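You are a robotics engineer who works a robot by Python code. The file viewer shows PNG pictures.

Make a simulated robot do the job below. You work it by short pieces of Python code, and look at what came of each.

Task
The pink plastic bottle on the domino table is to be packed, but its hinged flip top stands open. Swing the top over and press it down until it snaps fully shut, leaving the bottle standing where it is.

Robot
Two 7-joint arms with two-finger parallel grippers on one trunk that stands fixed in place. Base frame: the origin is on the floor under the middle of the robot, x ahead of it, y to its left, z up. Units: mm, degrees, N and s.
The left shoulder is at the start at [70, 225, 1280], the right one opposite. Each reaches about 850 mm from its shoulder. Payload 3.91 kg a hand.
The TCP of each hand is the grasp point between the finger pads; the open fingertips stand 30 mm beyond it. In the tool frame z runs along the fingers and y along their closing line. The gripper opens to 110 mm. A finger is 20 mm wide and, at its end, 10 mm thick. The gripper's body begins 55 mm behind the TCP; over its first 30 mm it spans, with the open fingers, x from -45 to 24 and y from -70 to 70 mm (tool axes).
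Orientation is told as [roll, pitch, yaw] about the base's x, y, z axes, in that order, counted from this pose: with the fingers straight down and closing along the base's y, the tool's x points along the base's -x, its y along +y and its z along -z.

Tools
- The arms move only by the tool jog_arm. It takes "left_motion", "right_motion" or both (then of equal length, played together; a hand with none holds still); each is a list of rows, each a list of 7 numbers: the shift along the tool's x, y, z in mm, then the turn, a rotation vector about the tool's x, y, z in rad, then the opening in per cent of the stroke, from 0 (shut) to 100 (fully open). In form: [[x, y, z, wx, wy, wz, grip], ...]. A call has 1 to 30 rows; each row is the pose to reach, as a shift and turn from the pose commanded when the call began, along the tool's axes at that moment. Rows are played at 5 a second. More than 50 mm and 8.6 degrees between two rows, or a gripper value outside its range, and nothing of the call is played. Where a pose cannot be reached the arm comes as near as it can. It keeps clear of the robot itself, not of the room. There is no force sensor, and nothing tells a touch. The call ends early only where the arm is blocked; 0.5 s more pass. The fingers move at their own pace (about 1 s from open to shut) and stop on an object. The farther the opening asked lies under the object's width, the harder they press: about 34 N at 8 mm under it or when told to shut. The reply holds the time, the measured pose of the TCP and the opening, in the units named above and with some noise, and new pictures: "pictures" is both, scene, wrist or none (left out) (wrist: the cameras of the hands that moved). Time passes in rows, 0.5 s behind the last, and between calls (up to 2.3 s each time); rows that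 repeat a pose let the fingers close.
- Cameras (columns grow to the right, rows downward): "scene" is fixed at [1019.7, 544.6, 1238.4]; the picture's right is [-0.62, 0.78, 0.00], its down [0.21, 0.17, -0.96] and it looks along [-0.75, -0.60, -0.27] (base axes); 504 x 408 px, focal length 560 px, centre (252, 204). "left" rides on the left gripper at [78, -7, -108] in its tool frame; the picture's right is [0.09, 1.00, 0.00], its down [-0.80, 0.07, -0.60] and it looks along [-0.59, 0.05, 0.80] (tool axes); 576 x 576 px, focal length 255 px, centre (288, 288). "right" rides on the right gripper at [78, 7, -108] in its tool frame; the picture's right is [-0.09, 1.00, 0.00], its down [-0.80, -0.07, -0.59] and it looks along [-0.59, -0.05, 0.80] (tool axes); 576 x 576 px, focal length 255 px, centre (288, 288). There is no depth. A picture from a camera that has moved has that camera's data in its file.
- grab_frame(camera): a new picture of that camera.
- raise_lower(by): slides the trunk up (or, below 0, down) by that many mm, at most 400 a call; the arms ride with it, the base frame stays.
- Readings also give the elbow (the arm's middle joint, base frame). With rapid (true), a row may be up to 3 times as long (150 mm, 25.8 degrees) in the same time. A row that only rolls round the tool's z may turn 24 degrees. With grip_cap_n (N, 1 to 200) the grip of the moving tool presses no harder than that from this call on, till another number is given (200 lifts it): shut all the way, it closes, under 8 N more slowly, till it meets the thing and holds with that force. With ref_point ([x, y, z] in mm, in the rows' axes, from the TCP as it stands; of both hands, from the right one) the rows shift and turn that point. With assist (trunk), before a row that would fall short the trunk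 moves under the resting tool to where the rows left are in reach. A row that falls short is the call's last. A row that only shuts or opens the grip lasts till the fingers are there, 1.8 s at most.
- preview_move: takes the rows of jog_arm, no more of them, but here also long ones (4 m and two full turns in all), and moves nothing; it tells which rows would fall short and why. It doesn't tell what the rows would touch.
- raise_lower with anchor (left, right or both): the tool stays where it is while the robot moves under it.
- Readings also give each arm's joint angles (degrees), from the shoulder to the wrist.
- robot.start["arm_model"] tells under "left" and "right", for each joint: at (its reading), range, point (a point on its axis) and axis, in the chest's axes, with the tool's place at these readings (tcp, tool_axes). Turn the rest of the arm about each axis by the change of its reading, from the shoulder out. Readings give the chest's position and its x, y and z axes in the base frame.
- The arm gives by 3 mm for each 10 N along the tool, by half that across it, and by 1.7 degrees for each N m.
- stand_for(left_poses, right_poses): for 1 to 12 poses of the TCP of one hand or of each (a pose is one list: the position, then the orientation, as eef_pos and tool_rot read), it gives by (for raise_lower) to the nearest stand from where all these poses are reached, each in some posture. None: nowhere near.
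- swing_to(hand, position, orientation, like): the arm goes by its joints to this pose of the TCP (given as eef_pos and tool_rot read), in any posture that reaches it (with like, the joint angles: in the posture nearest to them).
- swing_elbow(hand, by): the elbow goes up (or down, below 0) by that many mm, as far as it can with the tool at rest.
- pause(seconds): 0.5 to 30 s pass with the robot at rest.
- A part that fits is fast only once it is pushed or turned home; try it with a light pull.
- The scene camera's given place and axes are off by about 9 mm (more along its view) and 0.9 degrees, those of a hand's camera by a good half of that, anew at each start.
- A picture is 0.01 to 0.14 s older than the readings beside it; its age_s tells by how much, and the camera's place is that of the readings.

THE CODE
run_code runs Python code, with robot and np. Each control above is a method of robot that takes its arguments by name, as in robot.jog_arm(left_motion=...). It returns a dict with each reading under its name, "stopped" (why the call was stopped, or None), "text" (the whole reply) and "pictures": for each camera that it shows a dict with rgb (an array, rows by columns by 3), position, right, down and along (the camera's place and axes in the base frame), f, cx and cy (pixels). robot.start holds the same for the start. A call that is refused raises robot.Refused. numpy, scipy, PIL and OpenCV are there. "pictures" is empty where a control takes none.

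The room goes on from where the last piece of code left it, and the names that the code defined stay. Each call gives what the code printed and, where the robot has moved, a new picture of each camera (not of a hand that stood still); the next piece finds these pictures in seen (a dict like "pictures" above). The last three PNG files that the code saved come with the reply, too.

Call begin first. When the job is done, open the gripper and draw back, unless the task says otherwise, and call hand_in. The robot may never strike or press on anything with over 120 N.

Request:
begin()

```text
The code runs in /workdir/runs/start0.
t: 0.0
left_eef_pos: [490.4, 314.3, 1141.2]
left_tool_rot: [-0.1, 0.1, 0.0]
left_gripper_width: 110.3
left_joint angles: [-32.8, 138.9, 30.9, 100.8, -68.2, 35.9, 135.0]
left_elbow: [210.4, 414.3, 1467.3]
right_eef_pos: [504.8, -84.1, 1138.1]
right_tool_rot: [0.1, 0.0, -0.1]
right_gripper_width: 110.0
right_joint angles: [119.4, 21.4, -107.8, 89.9, -83.7, 27.0, 155.9]
right_elbow: [322.6, -318.0, 1415.8]
trunk travel left (down, up): [-775.0, 165.0]
chest position: [4.7, 0.8, 1280.0]
chest axes: [[1.0, -0.0002, -0.0043], [0.0002, 1.0, -0.0009], [0.0043, 0.0009, 1.0]]
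at 0 s; pictures: scene, right, left
```

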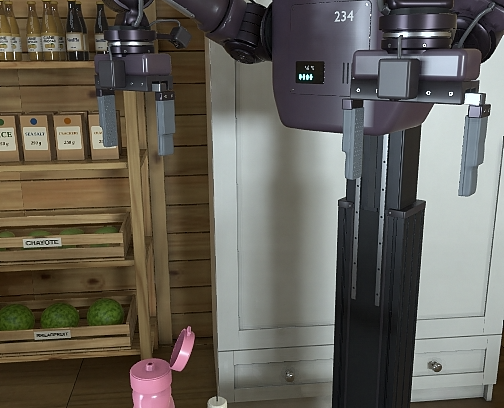

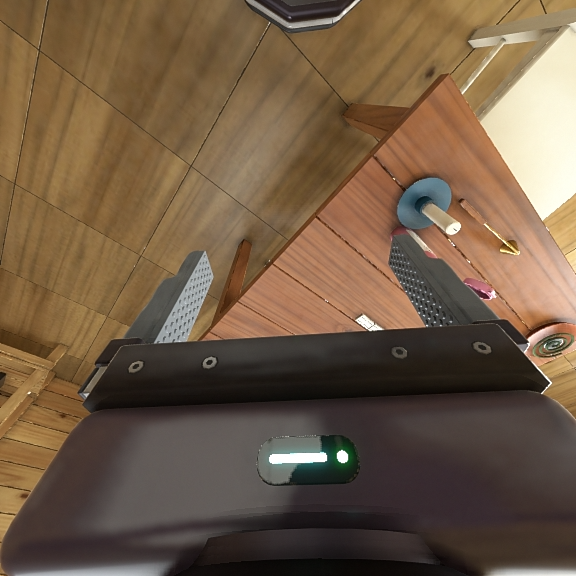

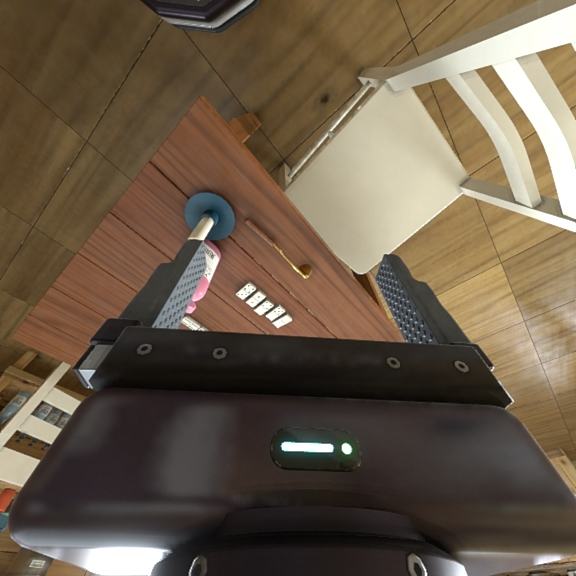

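```python
import numpy as np, cv2
from PIL import Image
s=robot.start
for k,v in s.items():
    if k not in('pictures',): print(k, v)
for c,p in s['pictures'].items():
    print(c,{k:v for k,v in p.items() if k!='rgb'})
def crop(p,x0,y0,x1,y1,sc,name):
    im=Image.fromarray(p['rgb'][y0:y1,x0:x1]).resize(((x1-x0)*sc,(y1-y0)*sc),Image.BICUBIC); im.save(name)
crop(s['pictures']['scene'],100,300,260,408,6,'a.png')
crop(s['pictures']['right'],350,150,576,380,4,'b.png')
crop(s['pictures']['left'],130,150,356,380,4,'c.png')
```

```text
stopped None
text t: 0.0
left_eef_pos: [490.4, 314.3, 1141.2]
left_tool_rot: [-0.1, 0.1, 0.0]
left_gripper_width: 110.3
left_joint angles: [-32.8, 138.9, 30.9, 100.8, -68.2, 35.9, 135.0]
left_elbow: [210.4, 414.3, 1467.3]
right_eef_pos: [504.8, -84.1, 1138.1]
right_tool_rot: [0.1, 0.0, -0.1]
right_gripper_width: 110.0
right_joint angles: [119.4, 21.4, -107.8, 89.9, -83.7, 27.0, 155.9]
right_elbow: [322.6, -318.0, 1415.8]
trunk travel left (down, up): [-775.0, 165.0]
chest position: [4.7, 0.8, 1280.0]
chest axes: [[1.0, -0.0002, -0.0043], [0.0002, 1.0, -0.0009], [0.0043, 0.0009, 1.0]]
t 0.0
left_eef_pos [490.4, 314.3, 1141.2]
left_tool_rot [-0.1, 0.1, 0.0]
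left_gripper_width 110.3
left_joint angles [-32.8, 138.9, 30.9, 100.8, -68.2, 35.9, 135.0]
left_elbow [210.4, 414.3, 1467.3]
right_eef_pos [504.8, -84.1, 1138.1]
right_tool_rot [0.1, 0.0, -0.1]
right_gripper_width 110.0
right_joint angles [119.4, 21.4, -107.8, 89.9, -83.7, 27.0, 155.9]
right_elbow [322.6, -318.0, 1415.8]
trunk travel left (down, up) [-775.0, 165.0]
chest position [4.7, 0.8, 1280.0]
chest axes [[1.0, -0.0002, -0.0043], [0.0002, 1.0, -0.0009], [0.0043, 0.0009, 1.0]]
arm_model {'left': {'at': [-32.82, 138.95, 30.86, 100.78, -68.25, 35.91, 134.97], 'range': [[-66.0, 170.0], [-23.0, 147.0], [-147.0, 147.0], [2.0, 144.0], [-84.0, 84.0], [-115.0, 115.0], [-172.0, 172.0]], 'point': [[64.4, 153.8, 0.6], [64.4, 223.8, 0.7], [101.0, 282.9, 57.9], [204.3, 412.9, 188.0], [447.4, 281.1, 115.9], [478.9, 312.3, 55.4], [479.4, 312.4, 0.4]], 'axis': [[0.0, -1.0, -0.0009], [0.8428, 0.0005, -0.5383], [-0.4059, -0.6562, -0.6361], [0.1288, 0.648, -0.7506], [-0.568, -0.5723, -0.5915], [-0.7073, 0.7069, -0.0048], [-0.0078, -0.001, 1.0]], 'slides': [False, False, False, False, False, False, False], 'tcp': [480.4, 312.5, -134.6], 'tool_axes': [[-1.0, 0.0003, -0.0078], [0.0003, 1.0, 0.001], [0.0078, 0.001, -1.0]]}, 'right': {'at': [119.4, 21.36, -107.76, 89.93, -83.74, 26.99, 155.86], 'range': [[-66.0, 170.0], [-23.0, 147.0], [-147.0, 147.0], [2.0, 144.0], [-84.0, 84.0], [-115.0, 115.0], [-172.0, 172.0]], 'point': [[64.4, -156.2, 0.3], [64.4, -226.2, 0.3], [137.3, -259.0, 41.7], [316.3, -317.9, 136.5], [461.7, -72.5, 119.4], [493.3, -86.4, 52.9], [493.8, -86.3, -2.1]], 'axis': [[0.0, -1.0, -0.0009], [0.4946, 0.0008, -0.8691], [0.8094, -0.3647, 0.4603], [-0.3744, 0.2833, 0.8829], [0.8088, -0.3658, 0.4604], [0.4099, 0.9121, 0.0047], [0.0087, 0.0013, -1.0]], 'slides': [False, False,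 False, False, False, False, False], 'tcp': [495.0, -86.2, -137.1], 'tool_axes': [[-1.0, 0.001, -0.0087], [0.001, 1.0, 0.0013], [0.0087, 0.0013, -1.0]]}}
scene {'position': array([1019.7,  544.6, 1238.4]), 'right': array([-0.6217,  0.7832,  0.    ]), 'down': array([ 0.2125,  0.1687, -0.9625]), 'along': array([-0.7539, -0.5984, -0.2713]), 'f': 560.5, 'cx': 252.0, 'cy': 204.0, 'age_s': 0.06}
right {'position': array([ 427.3,  -76.4, 1246. ]), 'right': array([8.980e-02, 9.959e-01, 3.000e-04]), 'down': array([ 0.8015, -0.0724,  0.5935]), 'along': array([ 0.5912, -0.0531, -0.8048]), 'f': 255.2, 'cx': 288.0, 'cy': 288.0, 'age_s': 0.03}
left {'position': array([ 411.8,  307.3, 1249.7]), 'right': array([-0.087 ,  0.9962, -0.001 ]), 'down': array([0.8006, 0.0705, 0.5949]), 'along': array([ 0.5928,  0.0509, -0.8038]), 'f': 255.2, 'cx': 288.0, 'cy': 288.0, 'age_s': 0.038}
at 0 s; pictures: a.png, b.png, c.png
```

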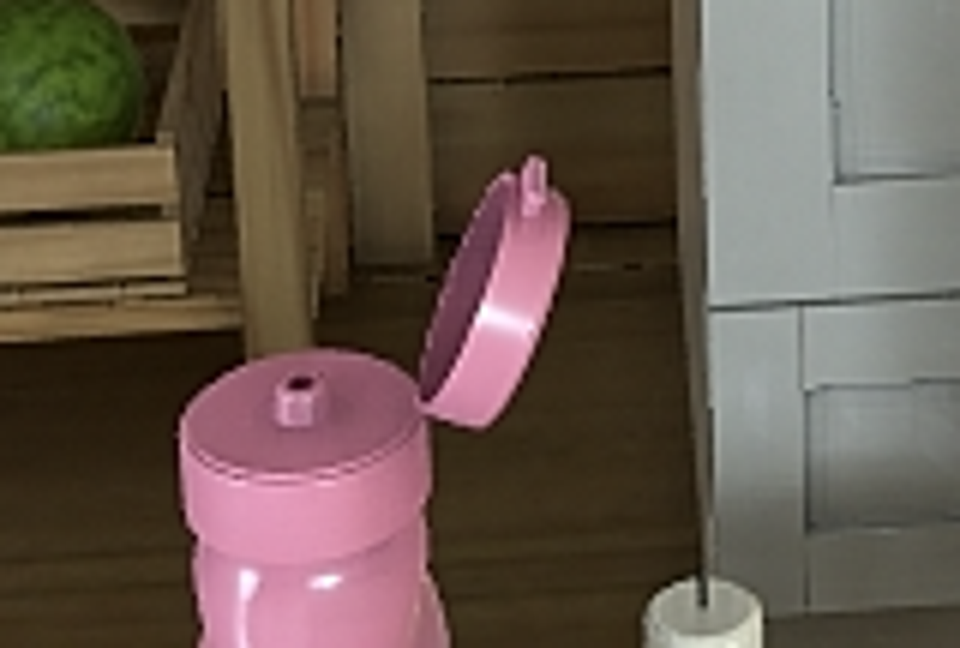

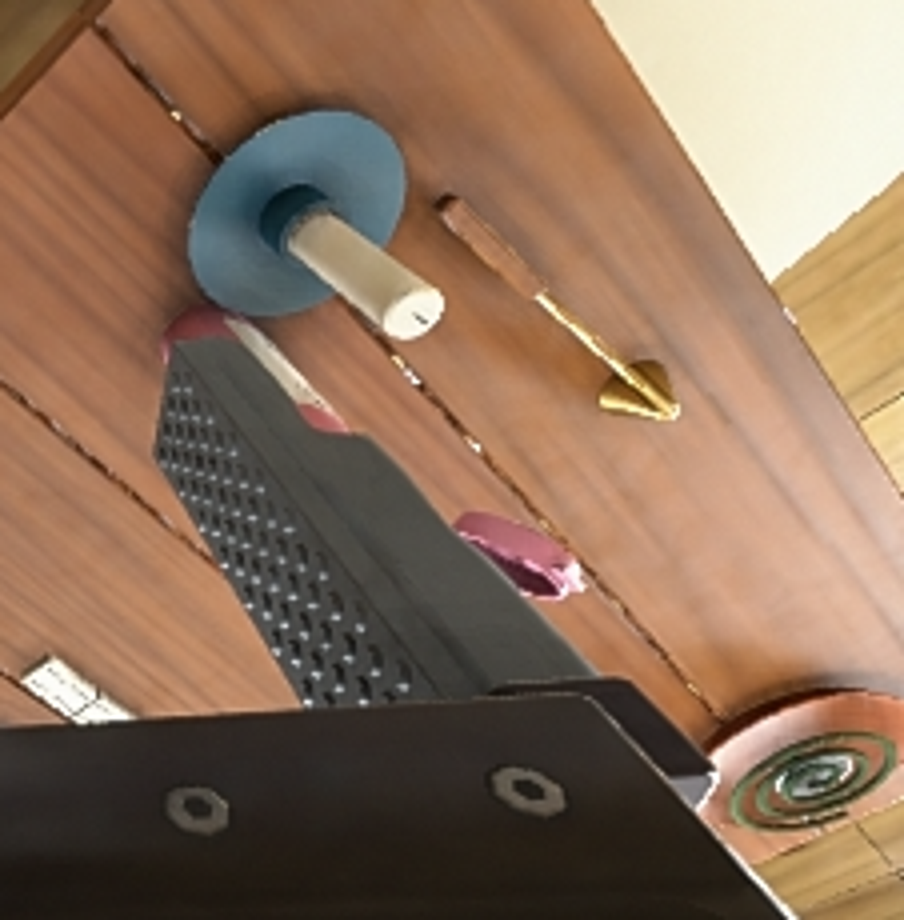

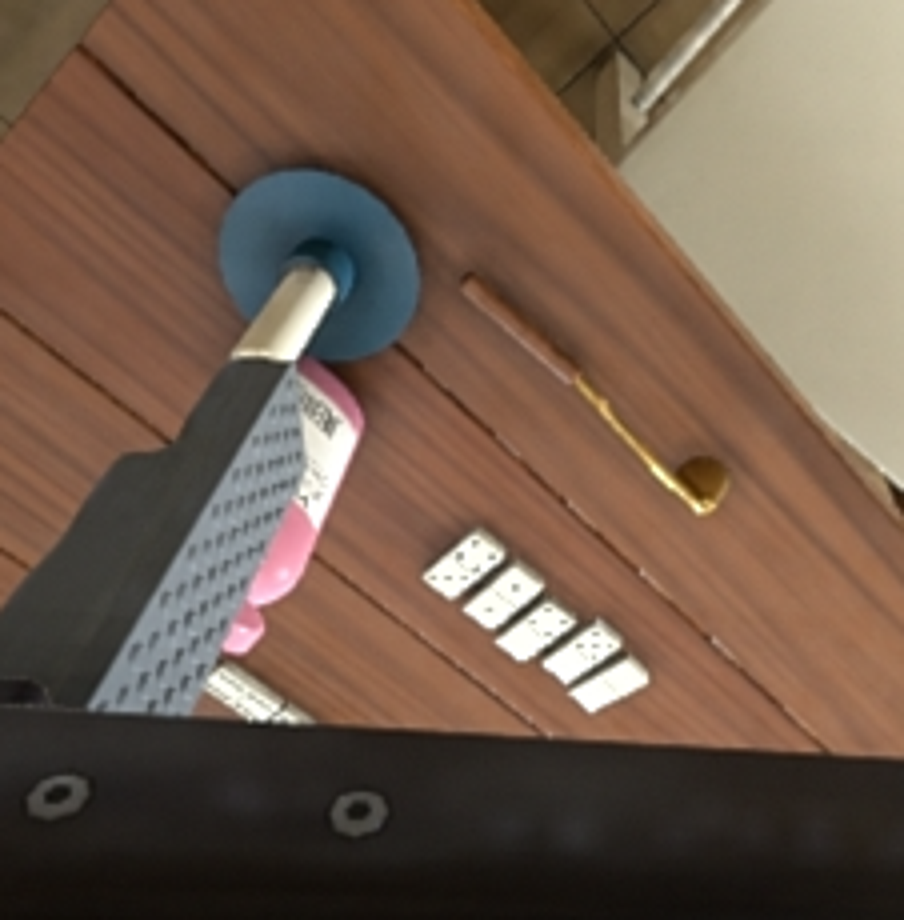

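```python
from scipy.spatial.transform import Rotation as Rot
def ray(p,u,v):
    d=np.array(p['along'])+np.array(p['right'])*(u-p['cx'])/p['f']+np.array(p['down'])*(v-p['cy'])/p['f']
    return np.array(p['position'],float), d/np.linalg.norm(d)
def tri(*rs):
    A=np.zeros((3,3));b=np.zeros(3)
    for o,d in rs:
        M=np.eye(3)-np.outer(d,d);A+=M;b+=M@o
    x=np.linalg.solve(A,b)
    return x.round(1),[round(float(np.linalg.norm(np.cross(x-o,d))),1) for o,d in rs]
def onz(p,u,v,z):
    o,d=ray(p,u,v);return (o+d*(z-o[2])/d[2]).round(1)
def proj(p,X):
    d=np.array(X,float)-p['position'];z=d@p['along']
    return np.array([p['cx']+p['f']*(d@p['right'])/z,p['cy']+p['f']*(d@p['down'])/z]).T
P=s['pictures']
print('tab',tri(ray(P['scene'],189.2,327.5),ray(P['right'],494.5,295)))
print('candle top',tri(ray(P['scene'],217.3,401),ray(P['right'],453.5,228)))
print('snuffer handle',tri(ray(P['left'],130+467/4,150+280/4),ray(P['right'],350+443/4,150+203/4)))
print('table corner',tri(ray(P['left'],201,96),ray(P['right'],446,73)))
print('candle base',tri(ray(P['left'],130+320/4,150+265/4),ray(P['right'],350+297/4,150+213/4)))
```

```text
tab (array([666.8, 185.5, 970.9]), [0.2, 0.2])
candle top (array([617.7, 175.7, 855.8]), [0.2, 0.2])
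snuffer handle (array([614. , 240.6, 752. ]), [1.3, 1.3])
table corner (array([418.1, 167.2, 737.3]), [1.9, 1.9])
candle base (array([610.3, 168.8, 757.8]), [1.2, 1.2])
at 0 s; pictures: none, as the robot has not moved
```

```python
R0=np.diag([-1.,1,-1])
def rpy2R(r): return Rot.from_euler('xyz',r,degrees=True).as_matrix()@R0
def R2rpy(R): return Rot.from_matrix(R@R0.T).as_euler('xyz',degrees=True)
last=dict(s)
cmd={h:[np.array(s[h+'_eef_pos'],float),rpy2R(s[h+'_tool_rot']),100.] for h in('left','right')}
def upd(r):
    for k,v in r.items():
        if k!='pictures': last[k]=v
    return r
def sync(h):
    cmd[h][0]=np.array(last[h+'_eef_pos'],float);cmd[h][1]=rpy2R(last[h+'_tool_rot'])
def mkrows(h,wps,step=30,astep=6):
    # wps: list of (pos,R,grip)
    p0,Ra,g0=cmd[h];rows=[];pp,Rp,gp=p0,Ra,g0
    for p,R,g in wps:
        p=pp if p is None else np.array(p,float);R=Rp if R is None else R;g=gp if g is None else g
        rv=Rot.from_matrix(Rp.T@R).as_rotvec()
        n=max(1,int(np.ceil(max(np.linalg.norm(p-pp)/step,np.degrees(np.linalg.norm(rv))/astep)-1e-6)))
        for i in range(1,n+1):
            pi=pp+(p-pp)*i/n;Ri=Rp@Rot.from_rotvec(rv*i/n).as_matrix()
            rows.append([*map(float,Ra.T@(pi-p0)),*map(float,Rot.from_matrix(Ra.T@Ri).as_rotvec()),float(g)])
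        pp,Rp,gp=p,R,g
    return rows,[pp,Rp,gp]
def show(h):
    print(h,'t',last['t'],'pos',last[h+'_eef_pos'],'rot',last[h+'_tool_rot'],'w',last[h+'_gripper_width'],'q',last[h+'_joint angles'],'elb',last[h+'_elbow'],'| cmd',cmd[h][0].round(1),R2rpy(cmd[h][1]).round(1),'stopped',last['stopped'])
def go(h,wps,step=30,astep=6,**kw):
    rows,end=mkrows(h,wps,step,astep)
    assert len(rows)<=30,len(rows)
    r=upd(robot.jog_arm(**{h+'_motion':rows},**kw))
    cmd[h]=end
    show(h)
    if r['stopped']: print(r['text'])
    return r
def prev(h,wps,step=30,astep=6):
    rows,end=mkrows(h,wps,step,astep)
    r=robot.preview_move(**{h+'_motion':rows});print(r['text']);return r
prev('left',[([750,200,1110],rpy2R([0,0,0]),100)])
r=go('left',[([750,200,1110],rpy2R([0,0,0]),100)])
```

```text
left hand would fall short: row 4, 5, 6, 7, 8, 9, 10 (row 4: joint 2, 5 at its end (1 is at the shoulder); short by 20.0 mm and 0.0 degrees; no clear posture reaches the last pose from here; it does with the tool turned by [0.0, -30.0, 0.0] degrees about the base axes; with assist the robot looks for a place from which the rows are in reach)
left t 2.0 pos [574.2, 276.6, 1130.8] rot [-0.1, -0.6, -0.1] w 110.3 q [-58.1, 145.5, 57.2, 75.0, -83.5, 28.0, 124.6] elb [293.7, 380.1, 1405.1] | cmd [ 750.  200. 1110.] [0. 0. 0.] stopped None
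at 2 s; pictures: scene, left
```

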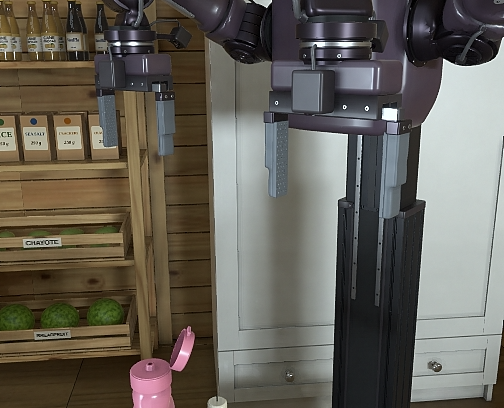

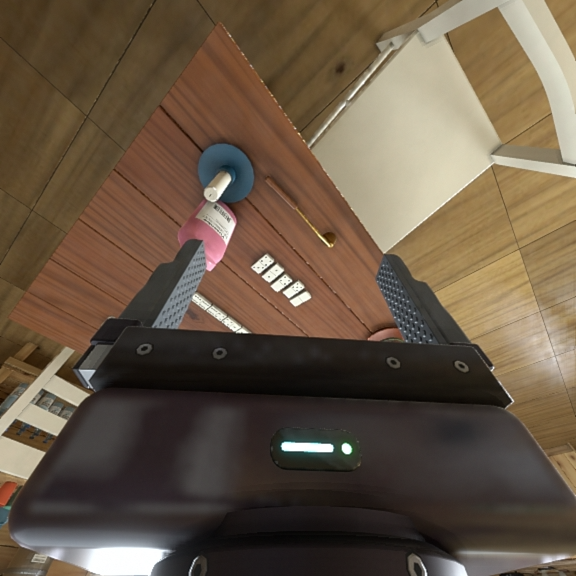

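```python
sync('left')
AM=s['arm_model']
def chest(): return np.array(last['chest position']),np.array(last['chest axes']).T
def fk(h,q,cz=None,full=False):
    m=AM[h];R=np.eye(3);t=np.zeros(3);pts=[]
    for i in range(7):
        a=np.array(m['axis'][i]);a=a/np.linalg.norm(a);p=np.array(m['point'][i])
        pts.append(R@p+t)
        Ri=Rot.from_rotvec(a*np.radians(q[i]-m['at'][i])).as_matrix()
        t=R@(p-Ri@p)+t;R=R@Ri
    c,C=chest()
    if cz is not None: c=np.array([c[0],c[1],cz])
    pos=C@(R@np.array(m['tcp'])+t)+c;Rt=C@R@np.array(m['tool_axes']).T
    if full: return pos,Rt,np.array([C@p+c for p in pts])
    return pos,Rt
p,R=fk('left',last['left_joint angles']);print(p,R2rpy(R))
from scipy.optimize import least_squares
def ik(h,p,R,q0,cz=None,w=0.02,margin=4):
    rg=np.array(AM[h]['range']);lo=rg[:,0]+margin;hi=rg[:,1]-margin
    q0=np.clip(np.array(q0,float),lo+.01,hi-.01);mid=(lo+hi)/2
    def f(q):
        pp,RR=fk(h,q,cz)
        return np.r_[pp-p,Rot.from_matrix(RR@R.T).as_rotvec()*300,w*(q-mid)/(hi-lo)*100]
    r=least_squares(f,q0,bounds=(lo,hi),max_nfev=60)
    return r.x,np.linalg.norm(r.fun[:6])
def iks(h,p,R,cz=None,n=10):
    rg=np.array(AM[h]['range']);rng=np.random.default_rng(0);out=[]
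    for i in range(n):
        q,e=ik(h,np.array(p,float),R,rng.uniform(rg[:,0],rg[:,1]),cz)
        if e<1 and not any(np.abs(q-o).max()<8 for o in out): out.append(q)
    return out
for cz in (1280,1150):
  for rp in ([0,0,0],[0,-30,0]):
    for q in iks('left',[720,190,1100],rpy2R(rp),cz,6): print(cz,rp,q.round(),fk('left',q,cz,True)[2][3].round())
```

```text
[ 568.02231749  274.66958943 1134.69302695] [-0.07939484 -0.71188713 -0.13132963]
1280 [0, -30, 0] [ 93.  26. -85.  58. -71. -16. 118.] [ 346.  340. 1297.]
1150 [0, -30, 0] [109.  20. -91.  48. -80.  -4. 117.] [ 342.  309. 1246.]
at 2 s; pictures: none, as the robot has not moved
```

```python
def toolR(z,xh):
    z=np.array(z,float);z/=np.linalg.norm(z);x=np.array(xh,float);x-=z*(x@z);x/=np.linalg.norm(x)
    return np.c_[x,np.cross(z,x),z]
def dirv(az,el): 
    a,e=np.radians([az,el]);return np.array([np.cos(a)*np.cos(e),np.sin(a)*np.cos(e),np.sin(e)])
for el in(-55,-45,-35):
  Rv=toolR(dirv(0,el),[0,0,1])
  for q in iks('left',[660,190,1060],Rv,1280,8): print(el,q.round(),fk('left',q,1280,True)[2][3].round())
Rv=toolR(dirv(0,-45),[0,0,1]);print(R2rpy(Rv))
r=prev('left',[([600,260,1130],toolR(dirv(0,-45),[0,0,-1]),100)])
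```

```text
-55 [  33.    1.    1.   90.  -36.  -88. -145.] [ 251.  230. 1041.]
-55 [ 33.  -0. -11.  91.  32. -88. 159.] [ 249.  218. 1039.]
-55 [ 83.  40. -79.  84. -68. -29. -54.] [ 311.  401. 1255.]
-45 [ 73.  44. -72.  93. -58. -40. -61.] [ 289.  421. 1221.]
-45 [  38.   23.  -18.   92.  -59.  -67. -101.] [ 256.  337. 1073.]
-45 [ 26.  -4.  -8.  97.  29. -77. 158.] [ 219.  201. 1020.]
-45 [ 67.  43. -62.  92. -60. -44. -66.] [ 285.  416. 1197.]
-35 [ 66.  49. -70.  99. -39. -48. -73.] [ 264.  439. 1200.]
-35 [  25.   21.  -17.  101.  -20.  -64. -136.] [ 205.  327. 1032.]
-35 [ 19.  -5.  -5. 101.  17. -65. 165.] [ 186.  195. 1005.]
-35 [ 53.  46. -54.  99. -39. -52. -84.] [ 252.  428. 1156.]
[  0.  45. 180.]
every row is in reach
at 2 s; pictures: scene
```

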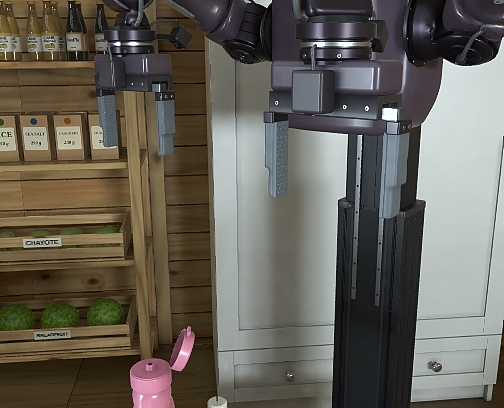

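```python
def swing(h,p,R,like=None):
    kw=dict(hand=h,position=[float(v) for v in p],orientation=[float(v) for v in R2rpy(R)])
    if like is not None: kw['like']=[float(v) for v in like]
    r=upd(robot.swing_to(**kw));cmd[h][0]=np.array(p,float);cmd[h][1]=R;show(h);return r
r=swing('left',[650,200,1130],toolR(dirv(0,-50),[0,0,1]),[80,44,-75,93,-60,-35,-58])
print(r['text'])
```

```text
left t 7.8 pos [650.8, 200.4, 1129.9] rot [0.1, 40.0, -179.9] w 110.3 q [93.7, 45.0, -84.0, 93.6, -69.9, -26.2, -47.4] elb [297.4, 421.9, 1303.2] | cmd [ 650.  200. 1130.] [  0.  40. 180.] stopped None
t: 7.8
left_eef_pos: [650.8, 200.4, 1129.9]
left_tool_rot: [0.1, 40.0, -179.9]
left_gripper_width: 110.3
left_joint angles: [93.7, 45.0, -84.0, 93.6, -69.9, -26.2, -47.4]
left_elbow: [297.4, 421.9, 1303.2]
right_eef_pos: [504.9, -84.4, 1138.6]
right_tool_rot: [0.0, 0.0, -0.1]
right_gripper_width: 110.0
right_joint angles: [119.0, 21.5, -107.8, 90.2, -83.5, 26.5, 156.1]
right_elbow: [324.2, -314.4, 1416.3]
trunk travel left (down, up): [-775.0, 165.0]
chest position: [6.5, 1.0, 1283.9]
chest axes: [[1.0, 0.0, -0.0046], [0.0, 1.0, -0.0007], [0.0046, 0.0007, 1.0]]
at 8 s; pictures: scene, left
```

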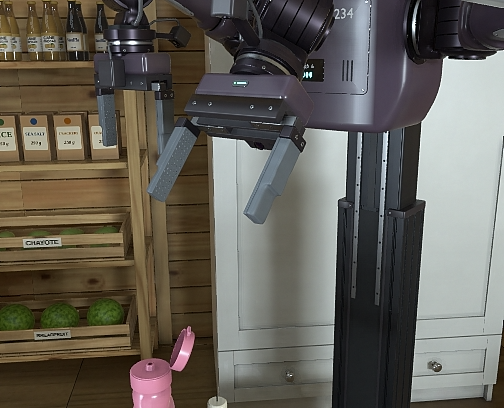

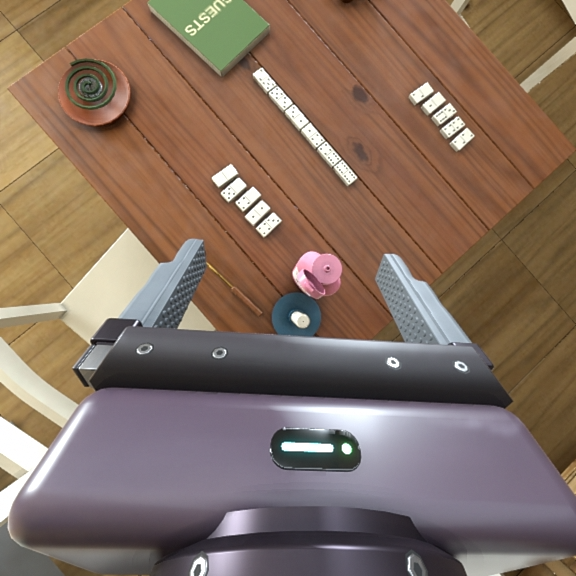

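```python
views={}
views['L1']=seen['left'];views['S0']=seen['scene']
def safe_go(h,wps,step=30,astep=6,**kw):
    rows,end=mkrows(h,wps,step,astep)
    pr=robot.preview_move(**{h+'_motion':rows})
    if 'every row is in reach' not in pr['text']:
        print('NOT MOVED',pr['text']);raise RuntimeError('reach')
    return go(h,wps,step,astep,**kw)
def cropc(p,X,half,sc,name):
    u,v=proj(p,X);x0=int(u-half);y0=int(v-half)
    im=Image.fromarray(p['rgb']).crop((x0,y0,x0+2*half,y0+2*half)).resize((2*half*sc,2*half*sc),Image.BICUBIC);im.save(name);print(name,'origin',x0,y0,'scale',sc)
r=safe_go('left',[([640,170,1030],None,100)])
views['L2']=robot.grab_frame(camera='left')['pictures']['left']
cropc(views['L2'],[680,165,920],60,8,'a.png')
cropc(views['L1'],[680,165,920],50,8,'b.png')
```

```text
left t 9.7 pos [638.6, 173.5, 1028.2] rot [0.3, 40.0, -179.7] w 110.3 q [83.5, 43.4, -88.9, 94.9, -57.5, -34.7, -49.0] elb [302.0, 417.0, 1255.5] | cmd [ 640.  170. 1030.] [  0.  40. 180.] stopped None
a.png origin 233 190 scale 8
b.png origin 257 224 scale 8
at 10 s; pictures: scene, left, a.png, b.png
```

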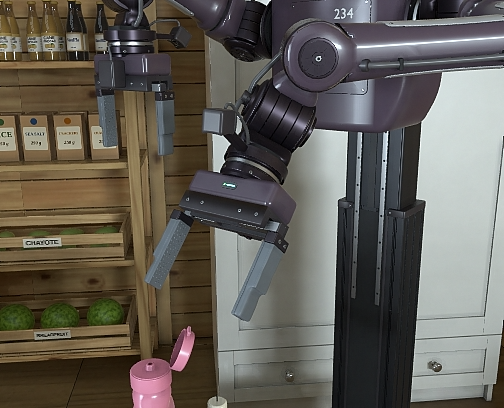

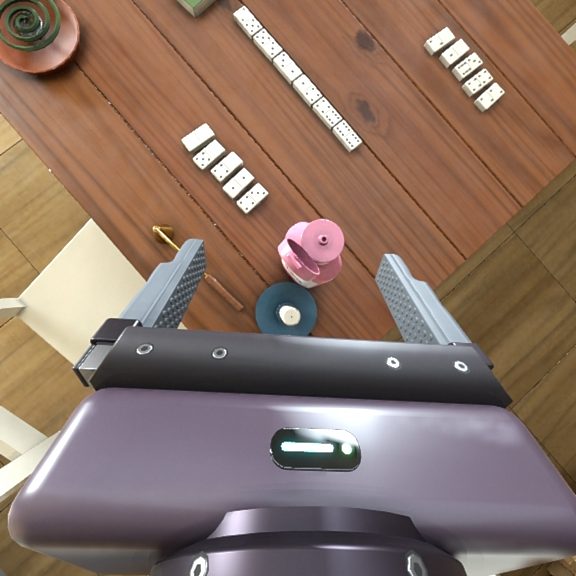

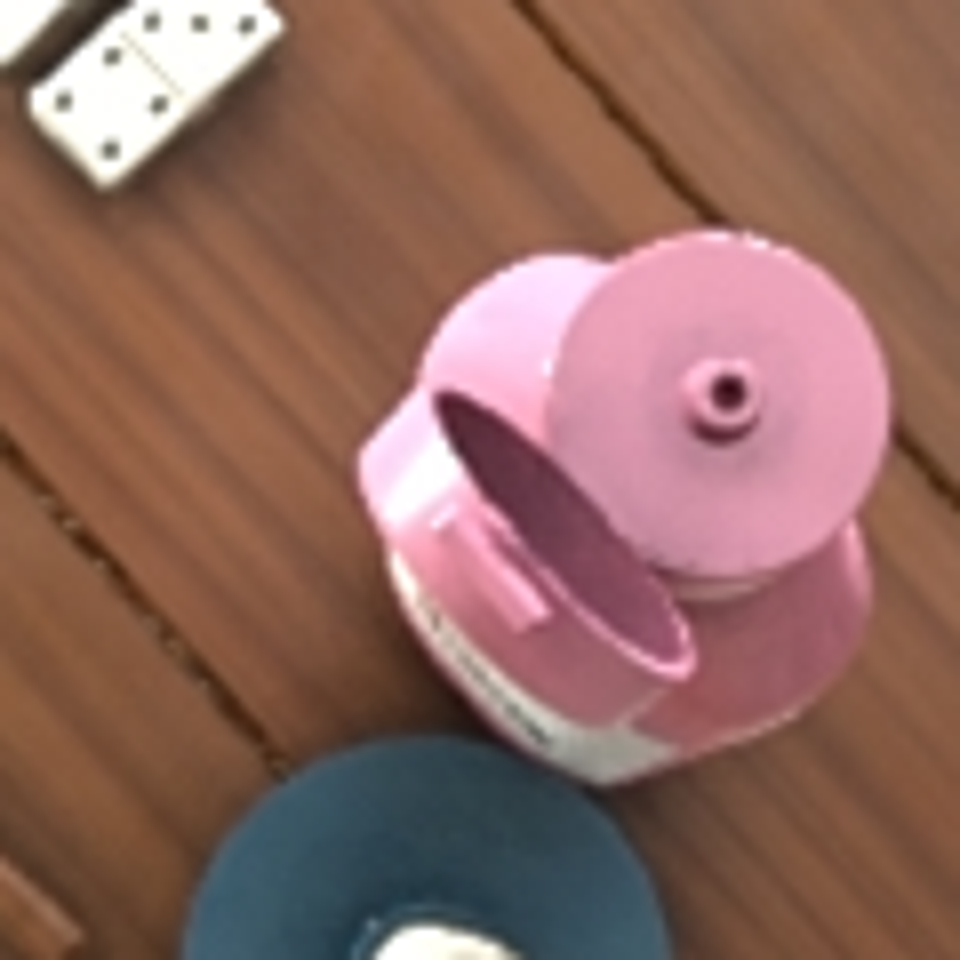

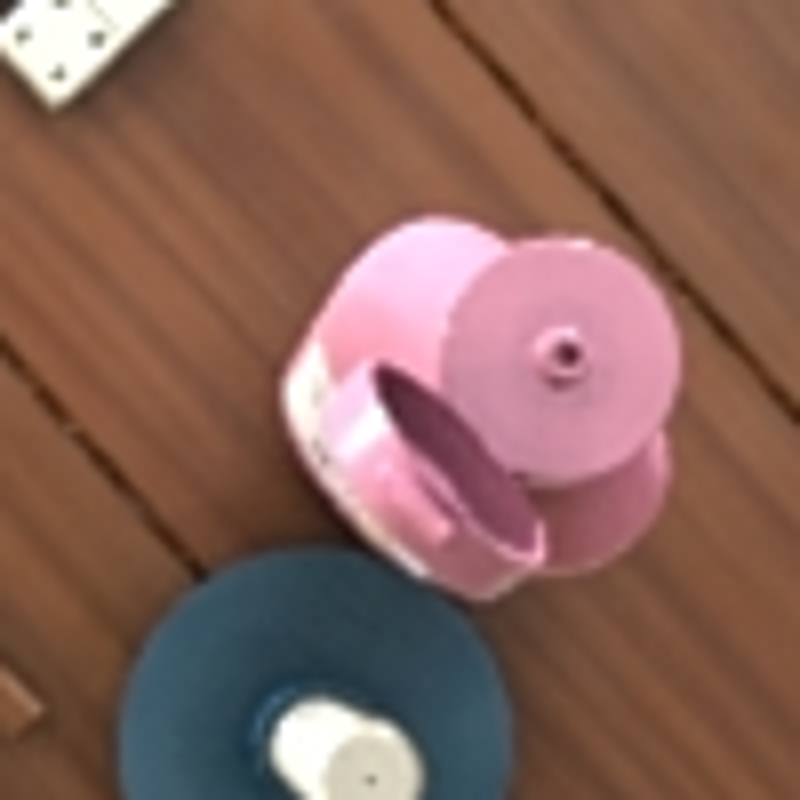

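```python
L1,L2,S0=views['L1'],views['L2'],views['S0']
a=lambda U,V:ray(L2,233+U/8,190+V/8);b=lambda U,V:ray(L1,257+U/8,224+V/8);c=lambda U,V:ray(S0,100+U/6,300+V/6)
print('nozzle',tri(a(728,391),b(567,353),c(301,383)), tri(a(728,391),b(567,353)))
print('cap ctr',tri(a(717,404),b(561,362),c(304,412)))
print('tab',tri(a(487,575),b(410,503),c(535,165)),tri(a(487,575),b(410,503)))
print('candle',tri(b(371,780),c(703,606)))
for n,p in views.items(): print(n,p['position'],p['right'],p['down'],p['along'])
z=925
for U,V in[(717,229),(890,404),(545,404),(717,578)]: print(onz(L2,233+U/8,190+V/8,z))
print('lid edge',onz(L2,233+437/8,190+393/8,945),onz(L2,233+690/8,190+672/8,945))
# right hand: which horizontal grasps are reachable?
for cz in (1280,1100,1000):
  for az,el in ((45,-10),(55,-10),(45,-25),(60,-25)):
    for q in iks('right',[690,155,850],toolR(dirv(az,el),[0,0,1]),cz,5): print(cz,az,el,q.round(),fk('right',q,cz,True)[2][3].round())
```

```text
nozzle (array([689.1, 140.6, 925.7]), [4.1, 2.4, 6.5]) (array([688.1, 141. , 940.7]), [0.5, 0.5])
cap ctr (array([688.8, 140.6, 919.9]), [4.2, 2.5, 6.5])
tab (array([659.3, 169.9, 963.3]), [3.4, 2.1, 5.5]) (array([660.5, 168.3, 968.6]), [0.6, 0.6])
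candle (array([608.8, 160.6, 844.4]), [5.1, 5.1])
L1 [ 639.   207.7 1261.5] [ 0.0695 -0.9959  0.0571] [-0.9957 -0.0729 -0.0579] [ 0.0619 -0.0529 -0.9966]
S0 [1019.7  544.6 1238.4] [-0.6217  0.7832  0.    ] [ 0.2125  0.1687 -0.9625] [-0.7539 -0.5984 -0.2713]
L2 [ 628.1  181.6 1161.8] [ 0.0694 -0.9958  0.0597] [-0.9955 -0.073  -0.0602] [ 0.0643 -0.0553 -0.9964]
[712. 140. 925.]
[692.6 118.  925. ]
[689.1 159.2 925. ]
[670.1 137.5 925. ]
lid edge [684.2 172.8 945. ] [656.1 143.5 945. ]
1280 45 -25 [  54.  -16.  -86.   12.    0.   11. -118.] [ 301. -121. 1117.]
1100 45 -10 [  67.    9.  -94.   61.   10.   -8. -105.] [ 346. -251.  982.]
1100 45 -10 [  51.    6.  -65.   62.   -3.   -7. -132.] [ 310. -237.  919.]
1100 45 -10 [  60.    8.  -81.   62.    4.   -7. -117.] [ 331. -249.  951.]
1100 55 -10 [  70.    9.  -97.   56.    8.    6. -103.] [ 351. -251.  994.]
1100 55 -10 [  60.    8.  -76.   57.   -5.    6. -122.] [ 332. -248.  953.]
1100 45 -25 [  83.    6. -108.   62.   -6.  -11.  -82.] [ 369. -237. 1060.]
1100 45 -25 [  55.    3.  -58.   61.  -22.  -21. -130.] [ 323. -225.  936.]
1100 45 -25 [  70.    8.  -84.   62.  -15.  -14. -105.] [ 353. -246.  998.]
1100 60 -25 [  81.    6. -104.   54.   -8.   10.  -93.] [ 367. -238. 1047.]
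1100 60 -25 [  63.    3.  -63.   51.  -32.   -1. -131.] [ 343. -226.  971.]
1100 60 -25 [  75.    7.  -91.   54.  -16.    8. -105.] [ 361. -241. 1022.]
1000 45 -10 [  85.   12. -104.   72.    5.  -15.  -87.] [ 367. -270.  971.]
1000 45 -10 [  55.    7.  -55.   71.  -13.  -18. -131.] [ 322. -244.  836.]
1000 45 -10 [  69.   13.  -79.   72.   -5.  -15. -109.] [ 350. -272.  899.]
1000 55 -10 [  84.   13. -101.   67.    4.    0.  -91.] [ 365. -274.  963.]
1000 55 -10 [  54.    4.  -47.   65.  -27.   -8. -138.] [ 323. -234.  836.]
1000 55 -10 [  72.   13.  -80.   67.   -8.   -1. -109.] [ 354. -275.  911.]
1000 45 -25 [  97.    8. -108.   69.  -14.  -10.  -72.] [ 369. -249. 1028.]
1000 45 -25 [  63.    4.  -53.   67.  -33.  -27. -122.] [ 343. -230.  873.]
1000 45 -25 [ 80.  10. -82.  68. -25. -16. -95.] [ 366. -257.  952.]
1000 60 -25 [  94.    9. -106.   62.  -12.   10.  -83.] [ 370. -254. 1014.]
1000 60 -25 [  68.    4.  -53.   57.  -43.   -9. -128.] [ 354. -229.  898.]
1000 60 -25 [ 85.  10. -89.  61. -24.   6. -98.] [ 369. -257.  975.]
at 10 s; pictures: none, as the robot has not moved
```

```python
B=np.array([689,140,928.])
for cz in (1150,1080):
  for az,el in ((-44,-45),(-44,-55),(-44,-65),(-20,-55),(-20,-65)):
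    R=toolR(dirv(az,el),[0,0,1]);p=B+[0,0,12]-30*R[:,2]
    q,e=ik('left',p,R,last['left_joint angles'],cz);print(cz,az,el,q.round(),round(e,1),fk('left',q,cz,True)[2][3].round())
  for el in (-5,-15):
    R=toolR(dirv(46,el),[0,0,1])
    for back in (12,130):
      p=np.array([689,140,850])-back*R[:,2]
      q,e=ik('right',p,R,[80,10,-100,70,0,-10,-90],cz);print(' R',cz,el,back,q.round(),round(e,1),fk('right',q,cz,True)[2][3].round())
```

```text
1150 -44 -45 [  82.   46.  -78.   81.  -51.    2. -101.] 0.0 [ 292.  427. 1125.]
1150 -44 -55 [ 93.  39. -89.  73. -59.   7. -97.] 0.0 [ 317.  397. 1164.]
1150 -44 -65 [ 105.   28. -107.   64.  -61.   18.  -92.] 0.0 [ 337.  350. 1213.]
1150 -20 -55 [ 89.  37. -82.  81. -64. -15. -72.] 0.0 [ 321.  391. 1149.]
1150 -20 -65 [ 99.  28. -94.  68. -70.  -2. -70.] 0.0 [ 341.  350. 1190.]
 R 1150 -5 12 [  51.    9.  -77.   57.   11.    3. -125.] 0.0 [ 306. -251.  965.]
 R 1150 -5 130 [  42.   32.  -75.   89.   12.   -3. -129.] 0.0 [ 253. -366.  957.]
 R 1150 -15 12 [  58.   11.  -82.   62.    1.   -6. -118.] 0.0 [ 324. -264.  993.]
 R 1150 -15 130 [  49.   34.  -74.   94.   -1.  -15. -122.] 0.0 [ 271. -376.  983.]
1080 -44 -45 [ 91.  45. -79.  81. -57.   5. -97.] 0.0 [ 296.  424. 1090.]
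1080 -44 -55 [103.  37. -92.  72. -64.  12. -94.] 0.0 [ 316.  390. 1135.]
1080 -44 -65 [ 115.   26. -113.   63.  -62.   28.  -89.] 0.0 [ 327.  337. 1190.]
1080 -20 -55 [ 99.  36. -84.  79. -70.  -8. -68.] 0.0 [ 322.  384. 1122.]
1080 -20 -65 [108.  26. -97.  65. -74.   6. -69.] 0.0 [ 336.  339. 1164.]
 R 1080 -5 12 [  57.   14.  -77.   69.    7.   -5. -121.] 0.0 [ 321. -278.  922.]
 R 1080 -5 130 [  52.   36.  -79.   98.   10.  -11. -121.] 0.0 [ 272. -387.  926.]
 R 1080 -15 12 [  64.   15.  -80.   71.   -5.  -12. -112.] 0.0 [ 337. -284.  953.]
 R 1080 -15 130 [  59.   37.  -76.  101.   -7.  -19. -112.] 0.0 [ 288. -390.  953.]
at 10 s; pictures: none, as the robot has not moved
```

```python
r=safe_go('left',[([630,200,1090],None,100),([600,260,1120],toolR(dirv(-44,-45),[0,0,1]),100)])
views['L3']=robot.grab_frame(camera='left')['pictures']['left']
r=upd(robot.raise_lower(by=-150,anchor='left'));print(r['text'])
sync('right')
views['L4']=robot.grab_frame(camera='left')['pictures']['left']
cropc(views['L4'],[680,150,900],60,8,'a.png')
```

```text
left t 12.6 pos [600.9, 259.5, 1120.8] rot [0.1, 45.0, 136.0] w 110.3 q [90.6, 69.2, -84.7, 98.5, -51.5, 11.2, -100.0] elb [196.3, 497.3, 1282.4] | cmd [ 600.  260. 1120.] [  0.  45. 136.] stopped None
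t: 15.3
left_eef_pos: [600.9, 260.3, 1121.8]
left_tool_rot: [0.1, 45.0, 136.1]
left_gripper_width: 110.3
left_joint angles: [107.8, 62.3, -79.3, 89.9, -71.2, 18.0, -96.8]
left_elbow: [218.1, 483.2, 1182.3]
right_eef_pos: [504.1, -84.8, 988.8]
right_tool_rot: [0.0, 0.0, -0.1]
right_gripper_width: 110.0
right_joint angles: [119.6, 21.3, -108.0, 90.0, -83.6, 27.2, 155.9]
right_elbow: [320.1, -316.3, 1265.7]
trunk travel left (down, up): [-624.0, 316.0]
chest position: [6.0, 0.3, 1130.4]
chest axes: [[1.0, 0.0, -0.0043], [0.0, 1.0, -0.0012], [0.0043, 0.0012, 1.0]]
a.png origin 240 158 scale 8
at 15 s; pictures: scene, right, left, a.png
```

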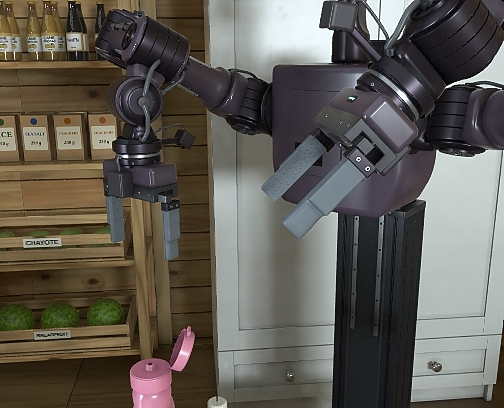

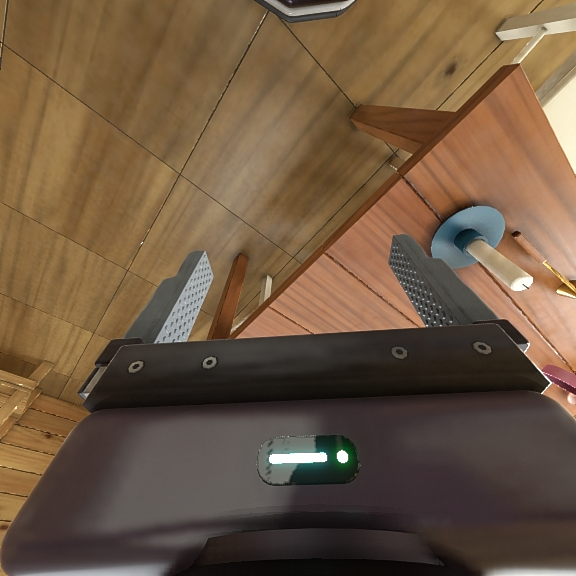

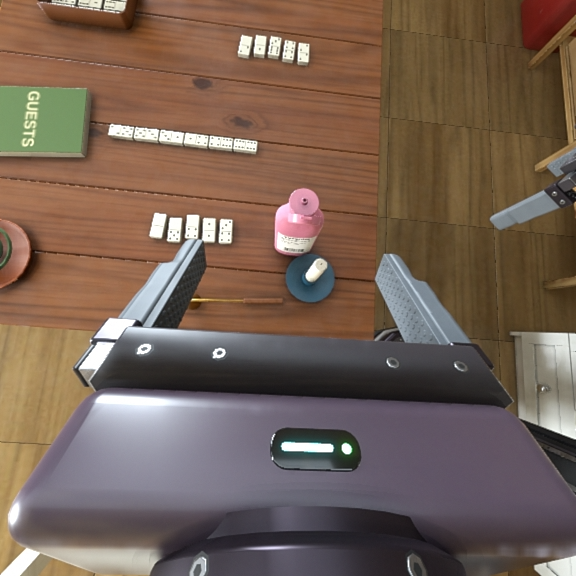

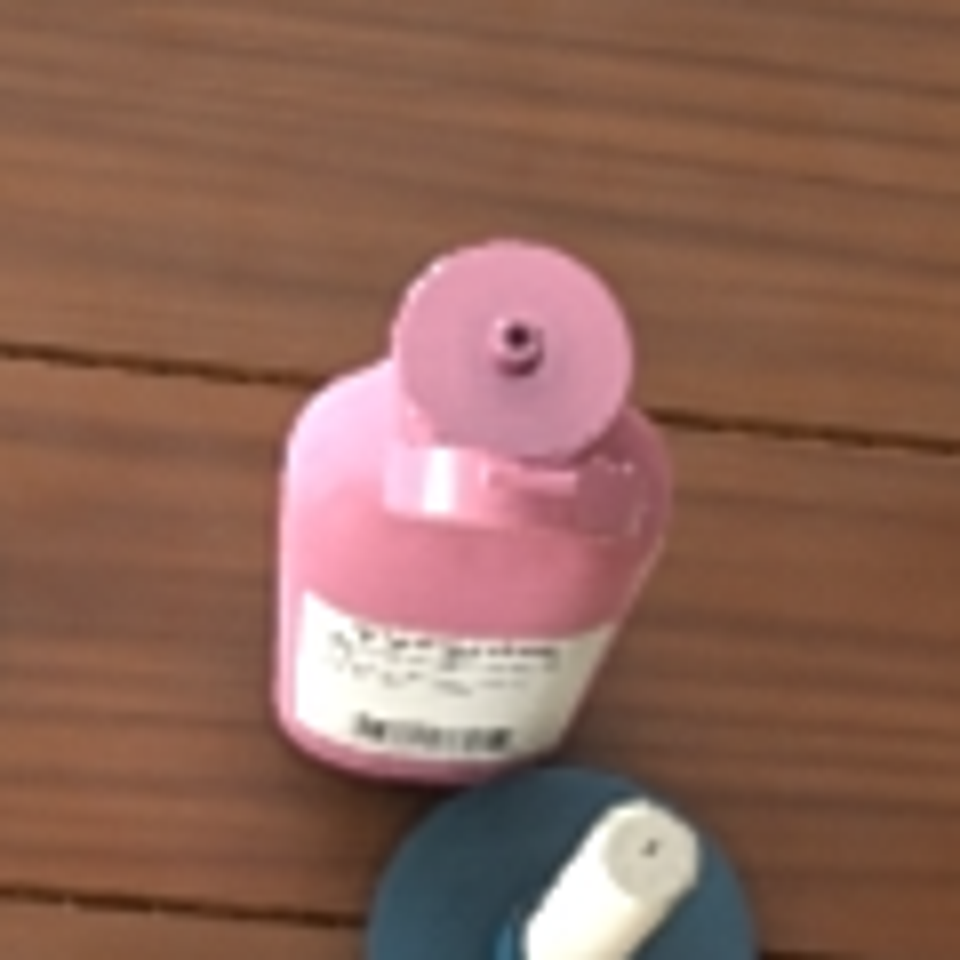

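```python
views['R0']=s['pictures']['right'];views['L0']=s['pictures']['left']
Rr=toolR(dirv(46,-10),[0,0,1])
q,e=ik('right',np.array([520,-80,990]),Rr,[60,35,-80,100,0,-10,-110],1130);print(q.round(),e,fk('right',q,1130,True)[2][3])
r=swing('right',[520,-80,990],Rr,q)
views['R1']=robot.grab_frame(camera='right')['pictures']['right']
```

```text
[  35.   65.  -49.  126.  -10.  -11. -111.] 0.00293767984992085 [ 161.06080346 -492.05468655 1023.63224731]
right t 21.5 pos [520.1, -79.4, 989.5] rot [-1.5, 79.7, -135.6] w 110.0 q [35.5, 66.3, -49.4, 127.3, -9.5, -11.1, -110.5] elb [156.4, -490.9, 1026.1] | cmd [520. -80. 990.] [   0.   80. -134.] stopped None
at 21 s; pictures: scene, right
```

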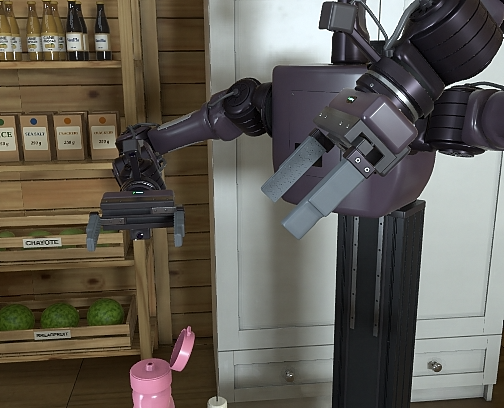

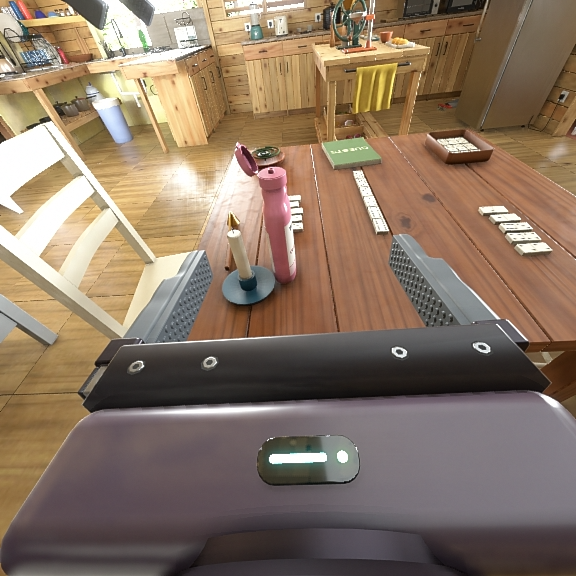

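```python
d=dirv(46,0)
r=safe_go('right',[(np.array([689,140,900])-130*d,None,100)])
views['R2']=robot.grab_frame(camera='right')['pictures']['right']
cropc(views['R2'],[680,150,860],120,4,'a.png')
cropc(views['R2'],[680,150,930],50,10,'b.png')
cropc(views['R1'],[680,150,900],60,8,'c.png')
```

```text
right t 23.2 pos [598.5, 45.5, 899.1] rot [-1.4, 79.7, -135.3] w 110.0 q [40.3, 33.5, -61.1, 99.3, -4.9, -14.4, -128.4] elb [246.8, -377.0, 935.9] | cmd [598.7  46.5 900. ] [   0.   80. -134.] stopped None
a.png origin 155 96 scale 4
b.png origin 214 88 scale 10
c.png origin 201 136 scale 8
at 23 s; pictures: scene, right, a.png, b.png, c.png
```

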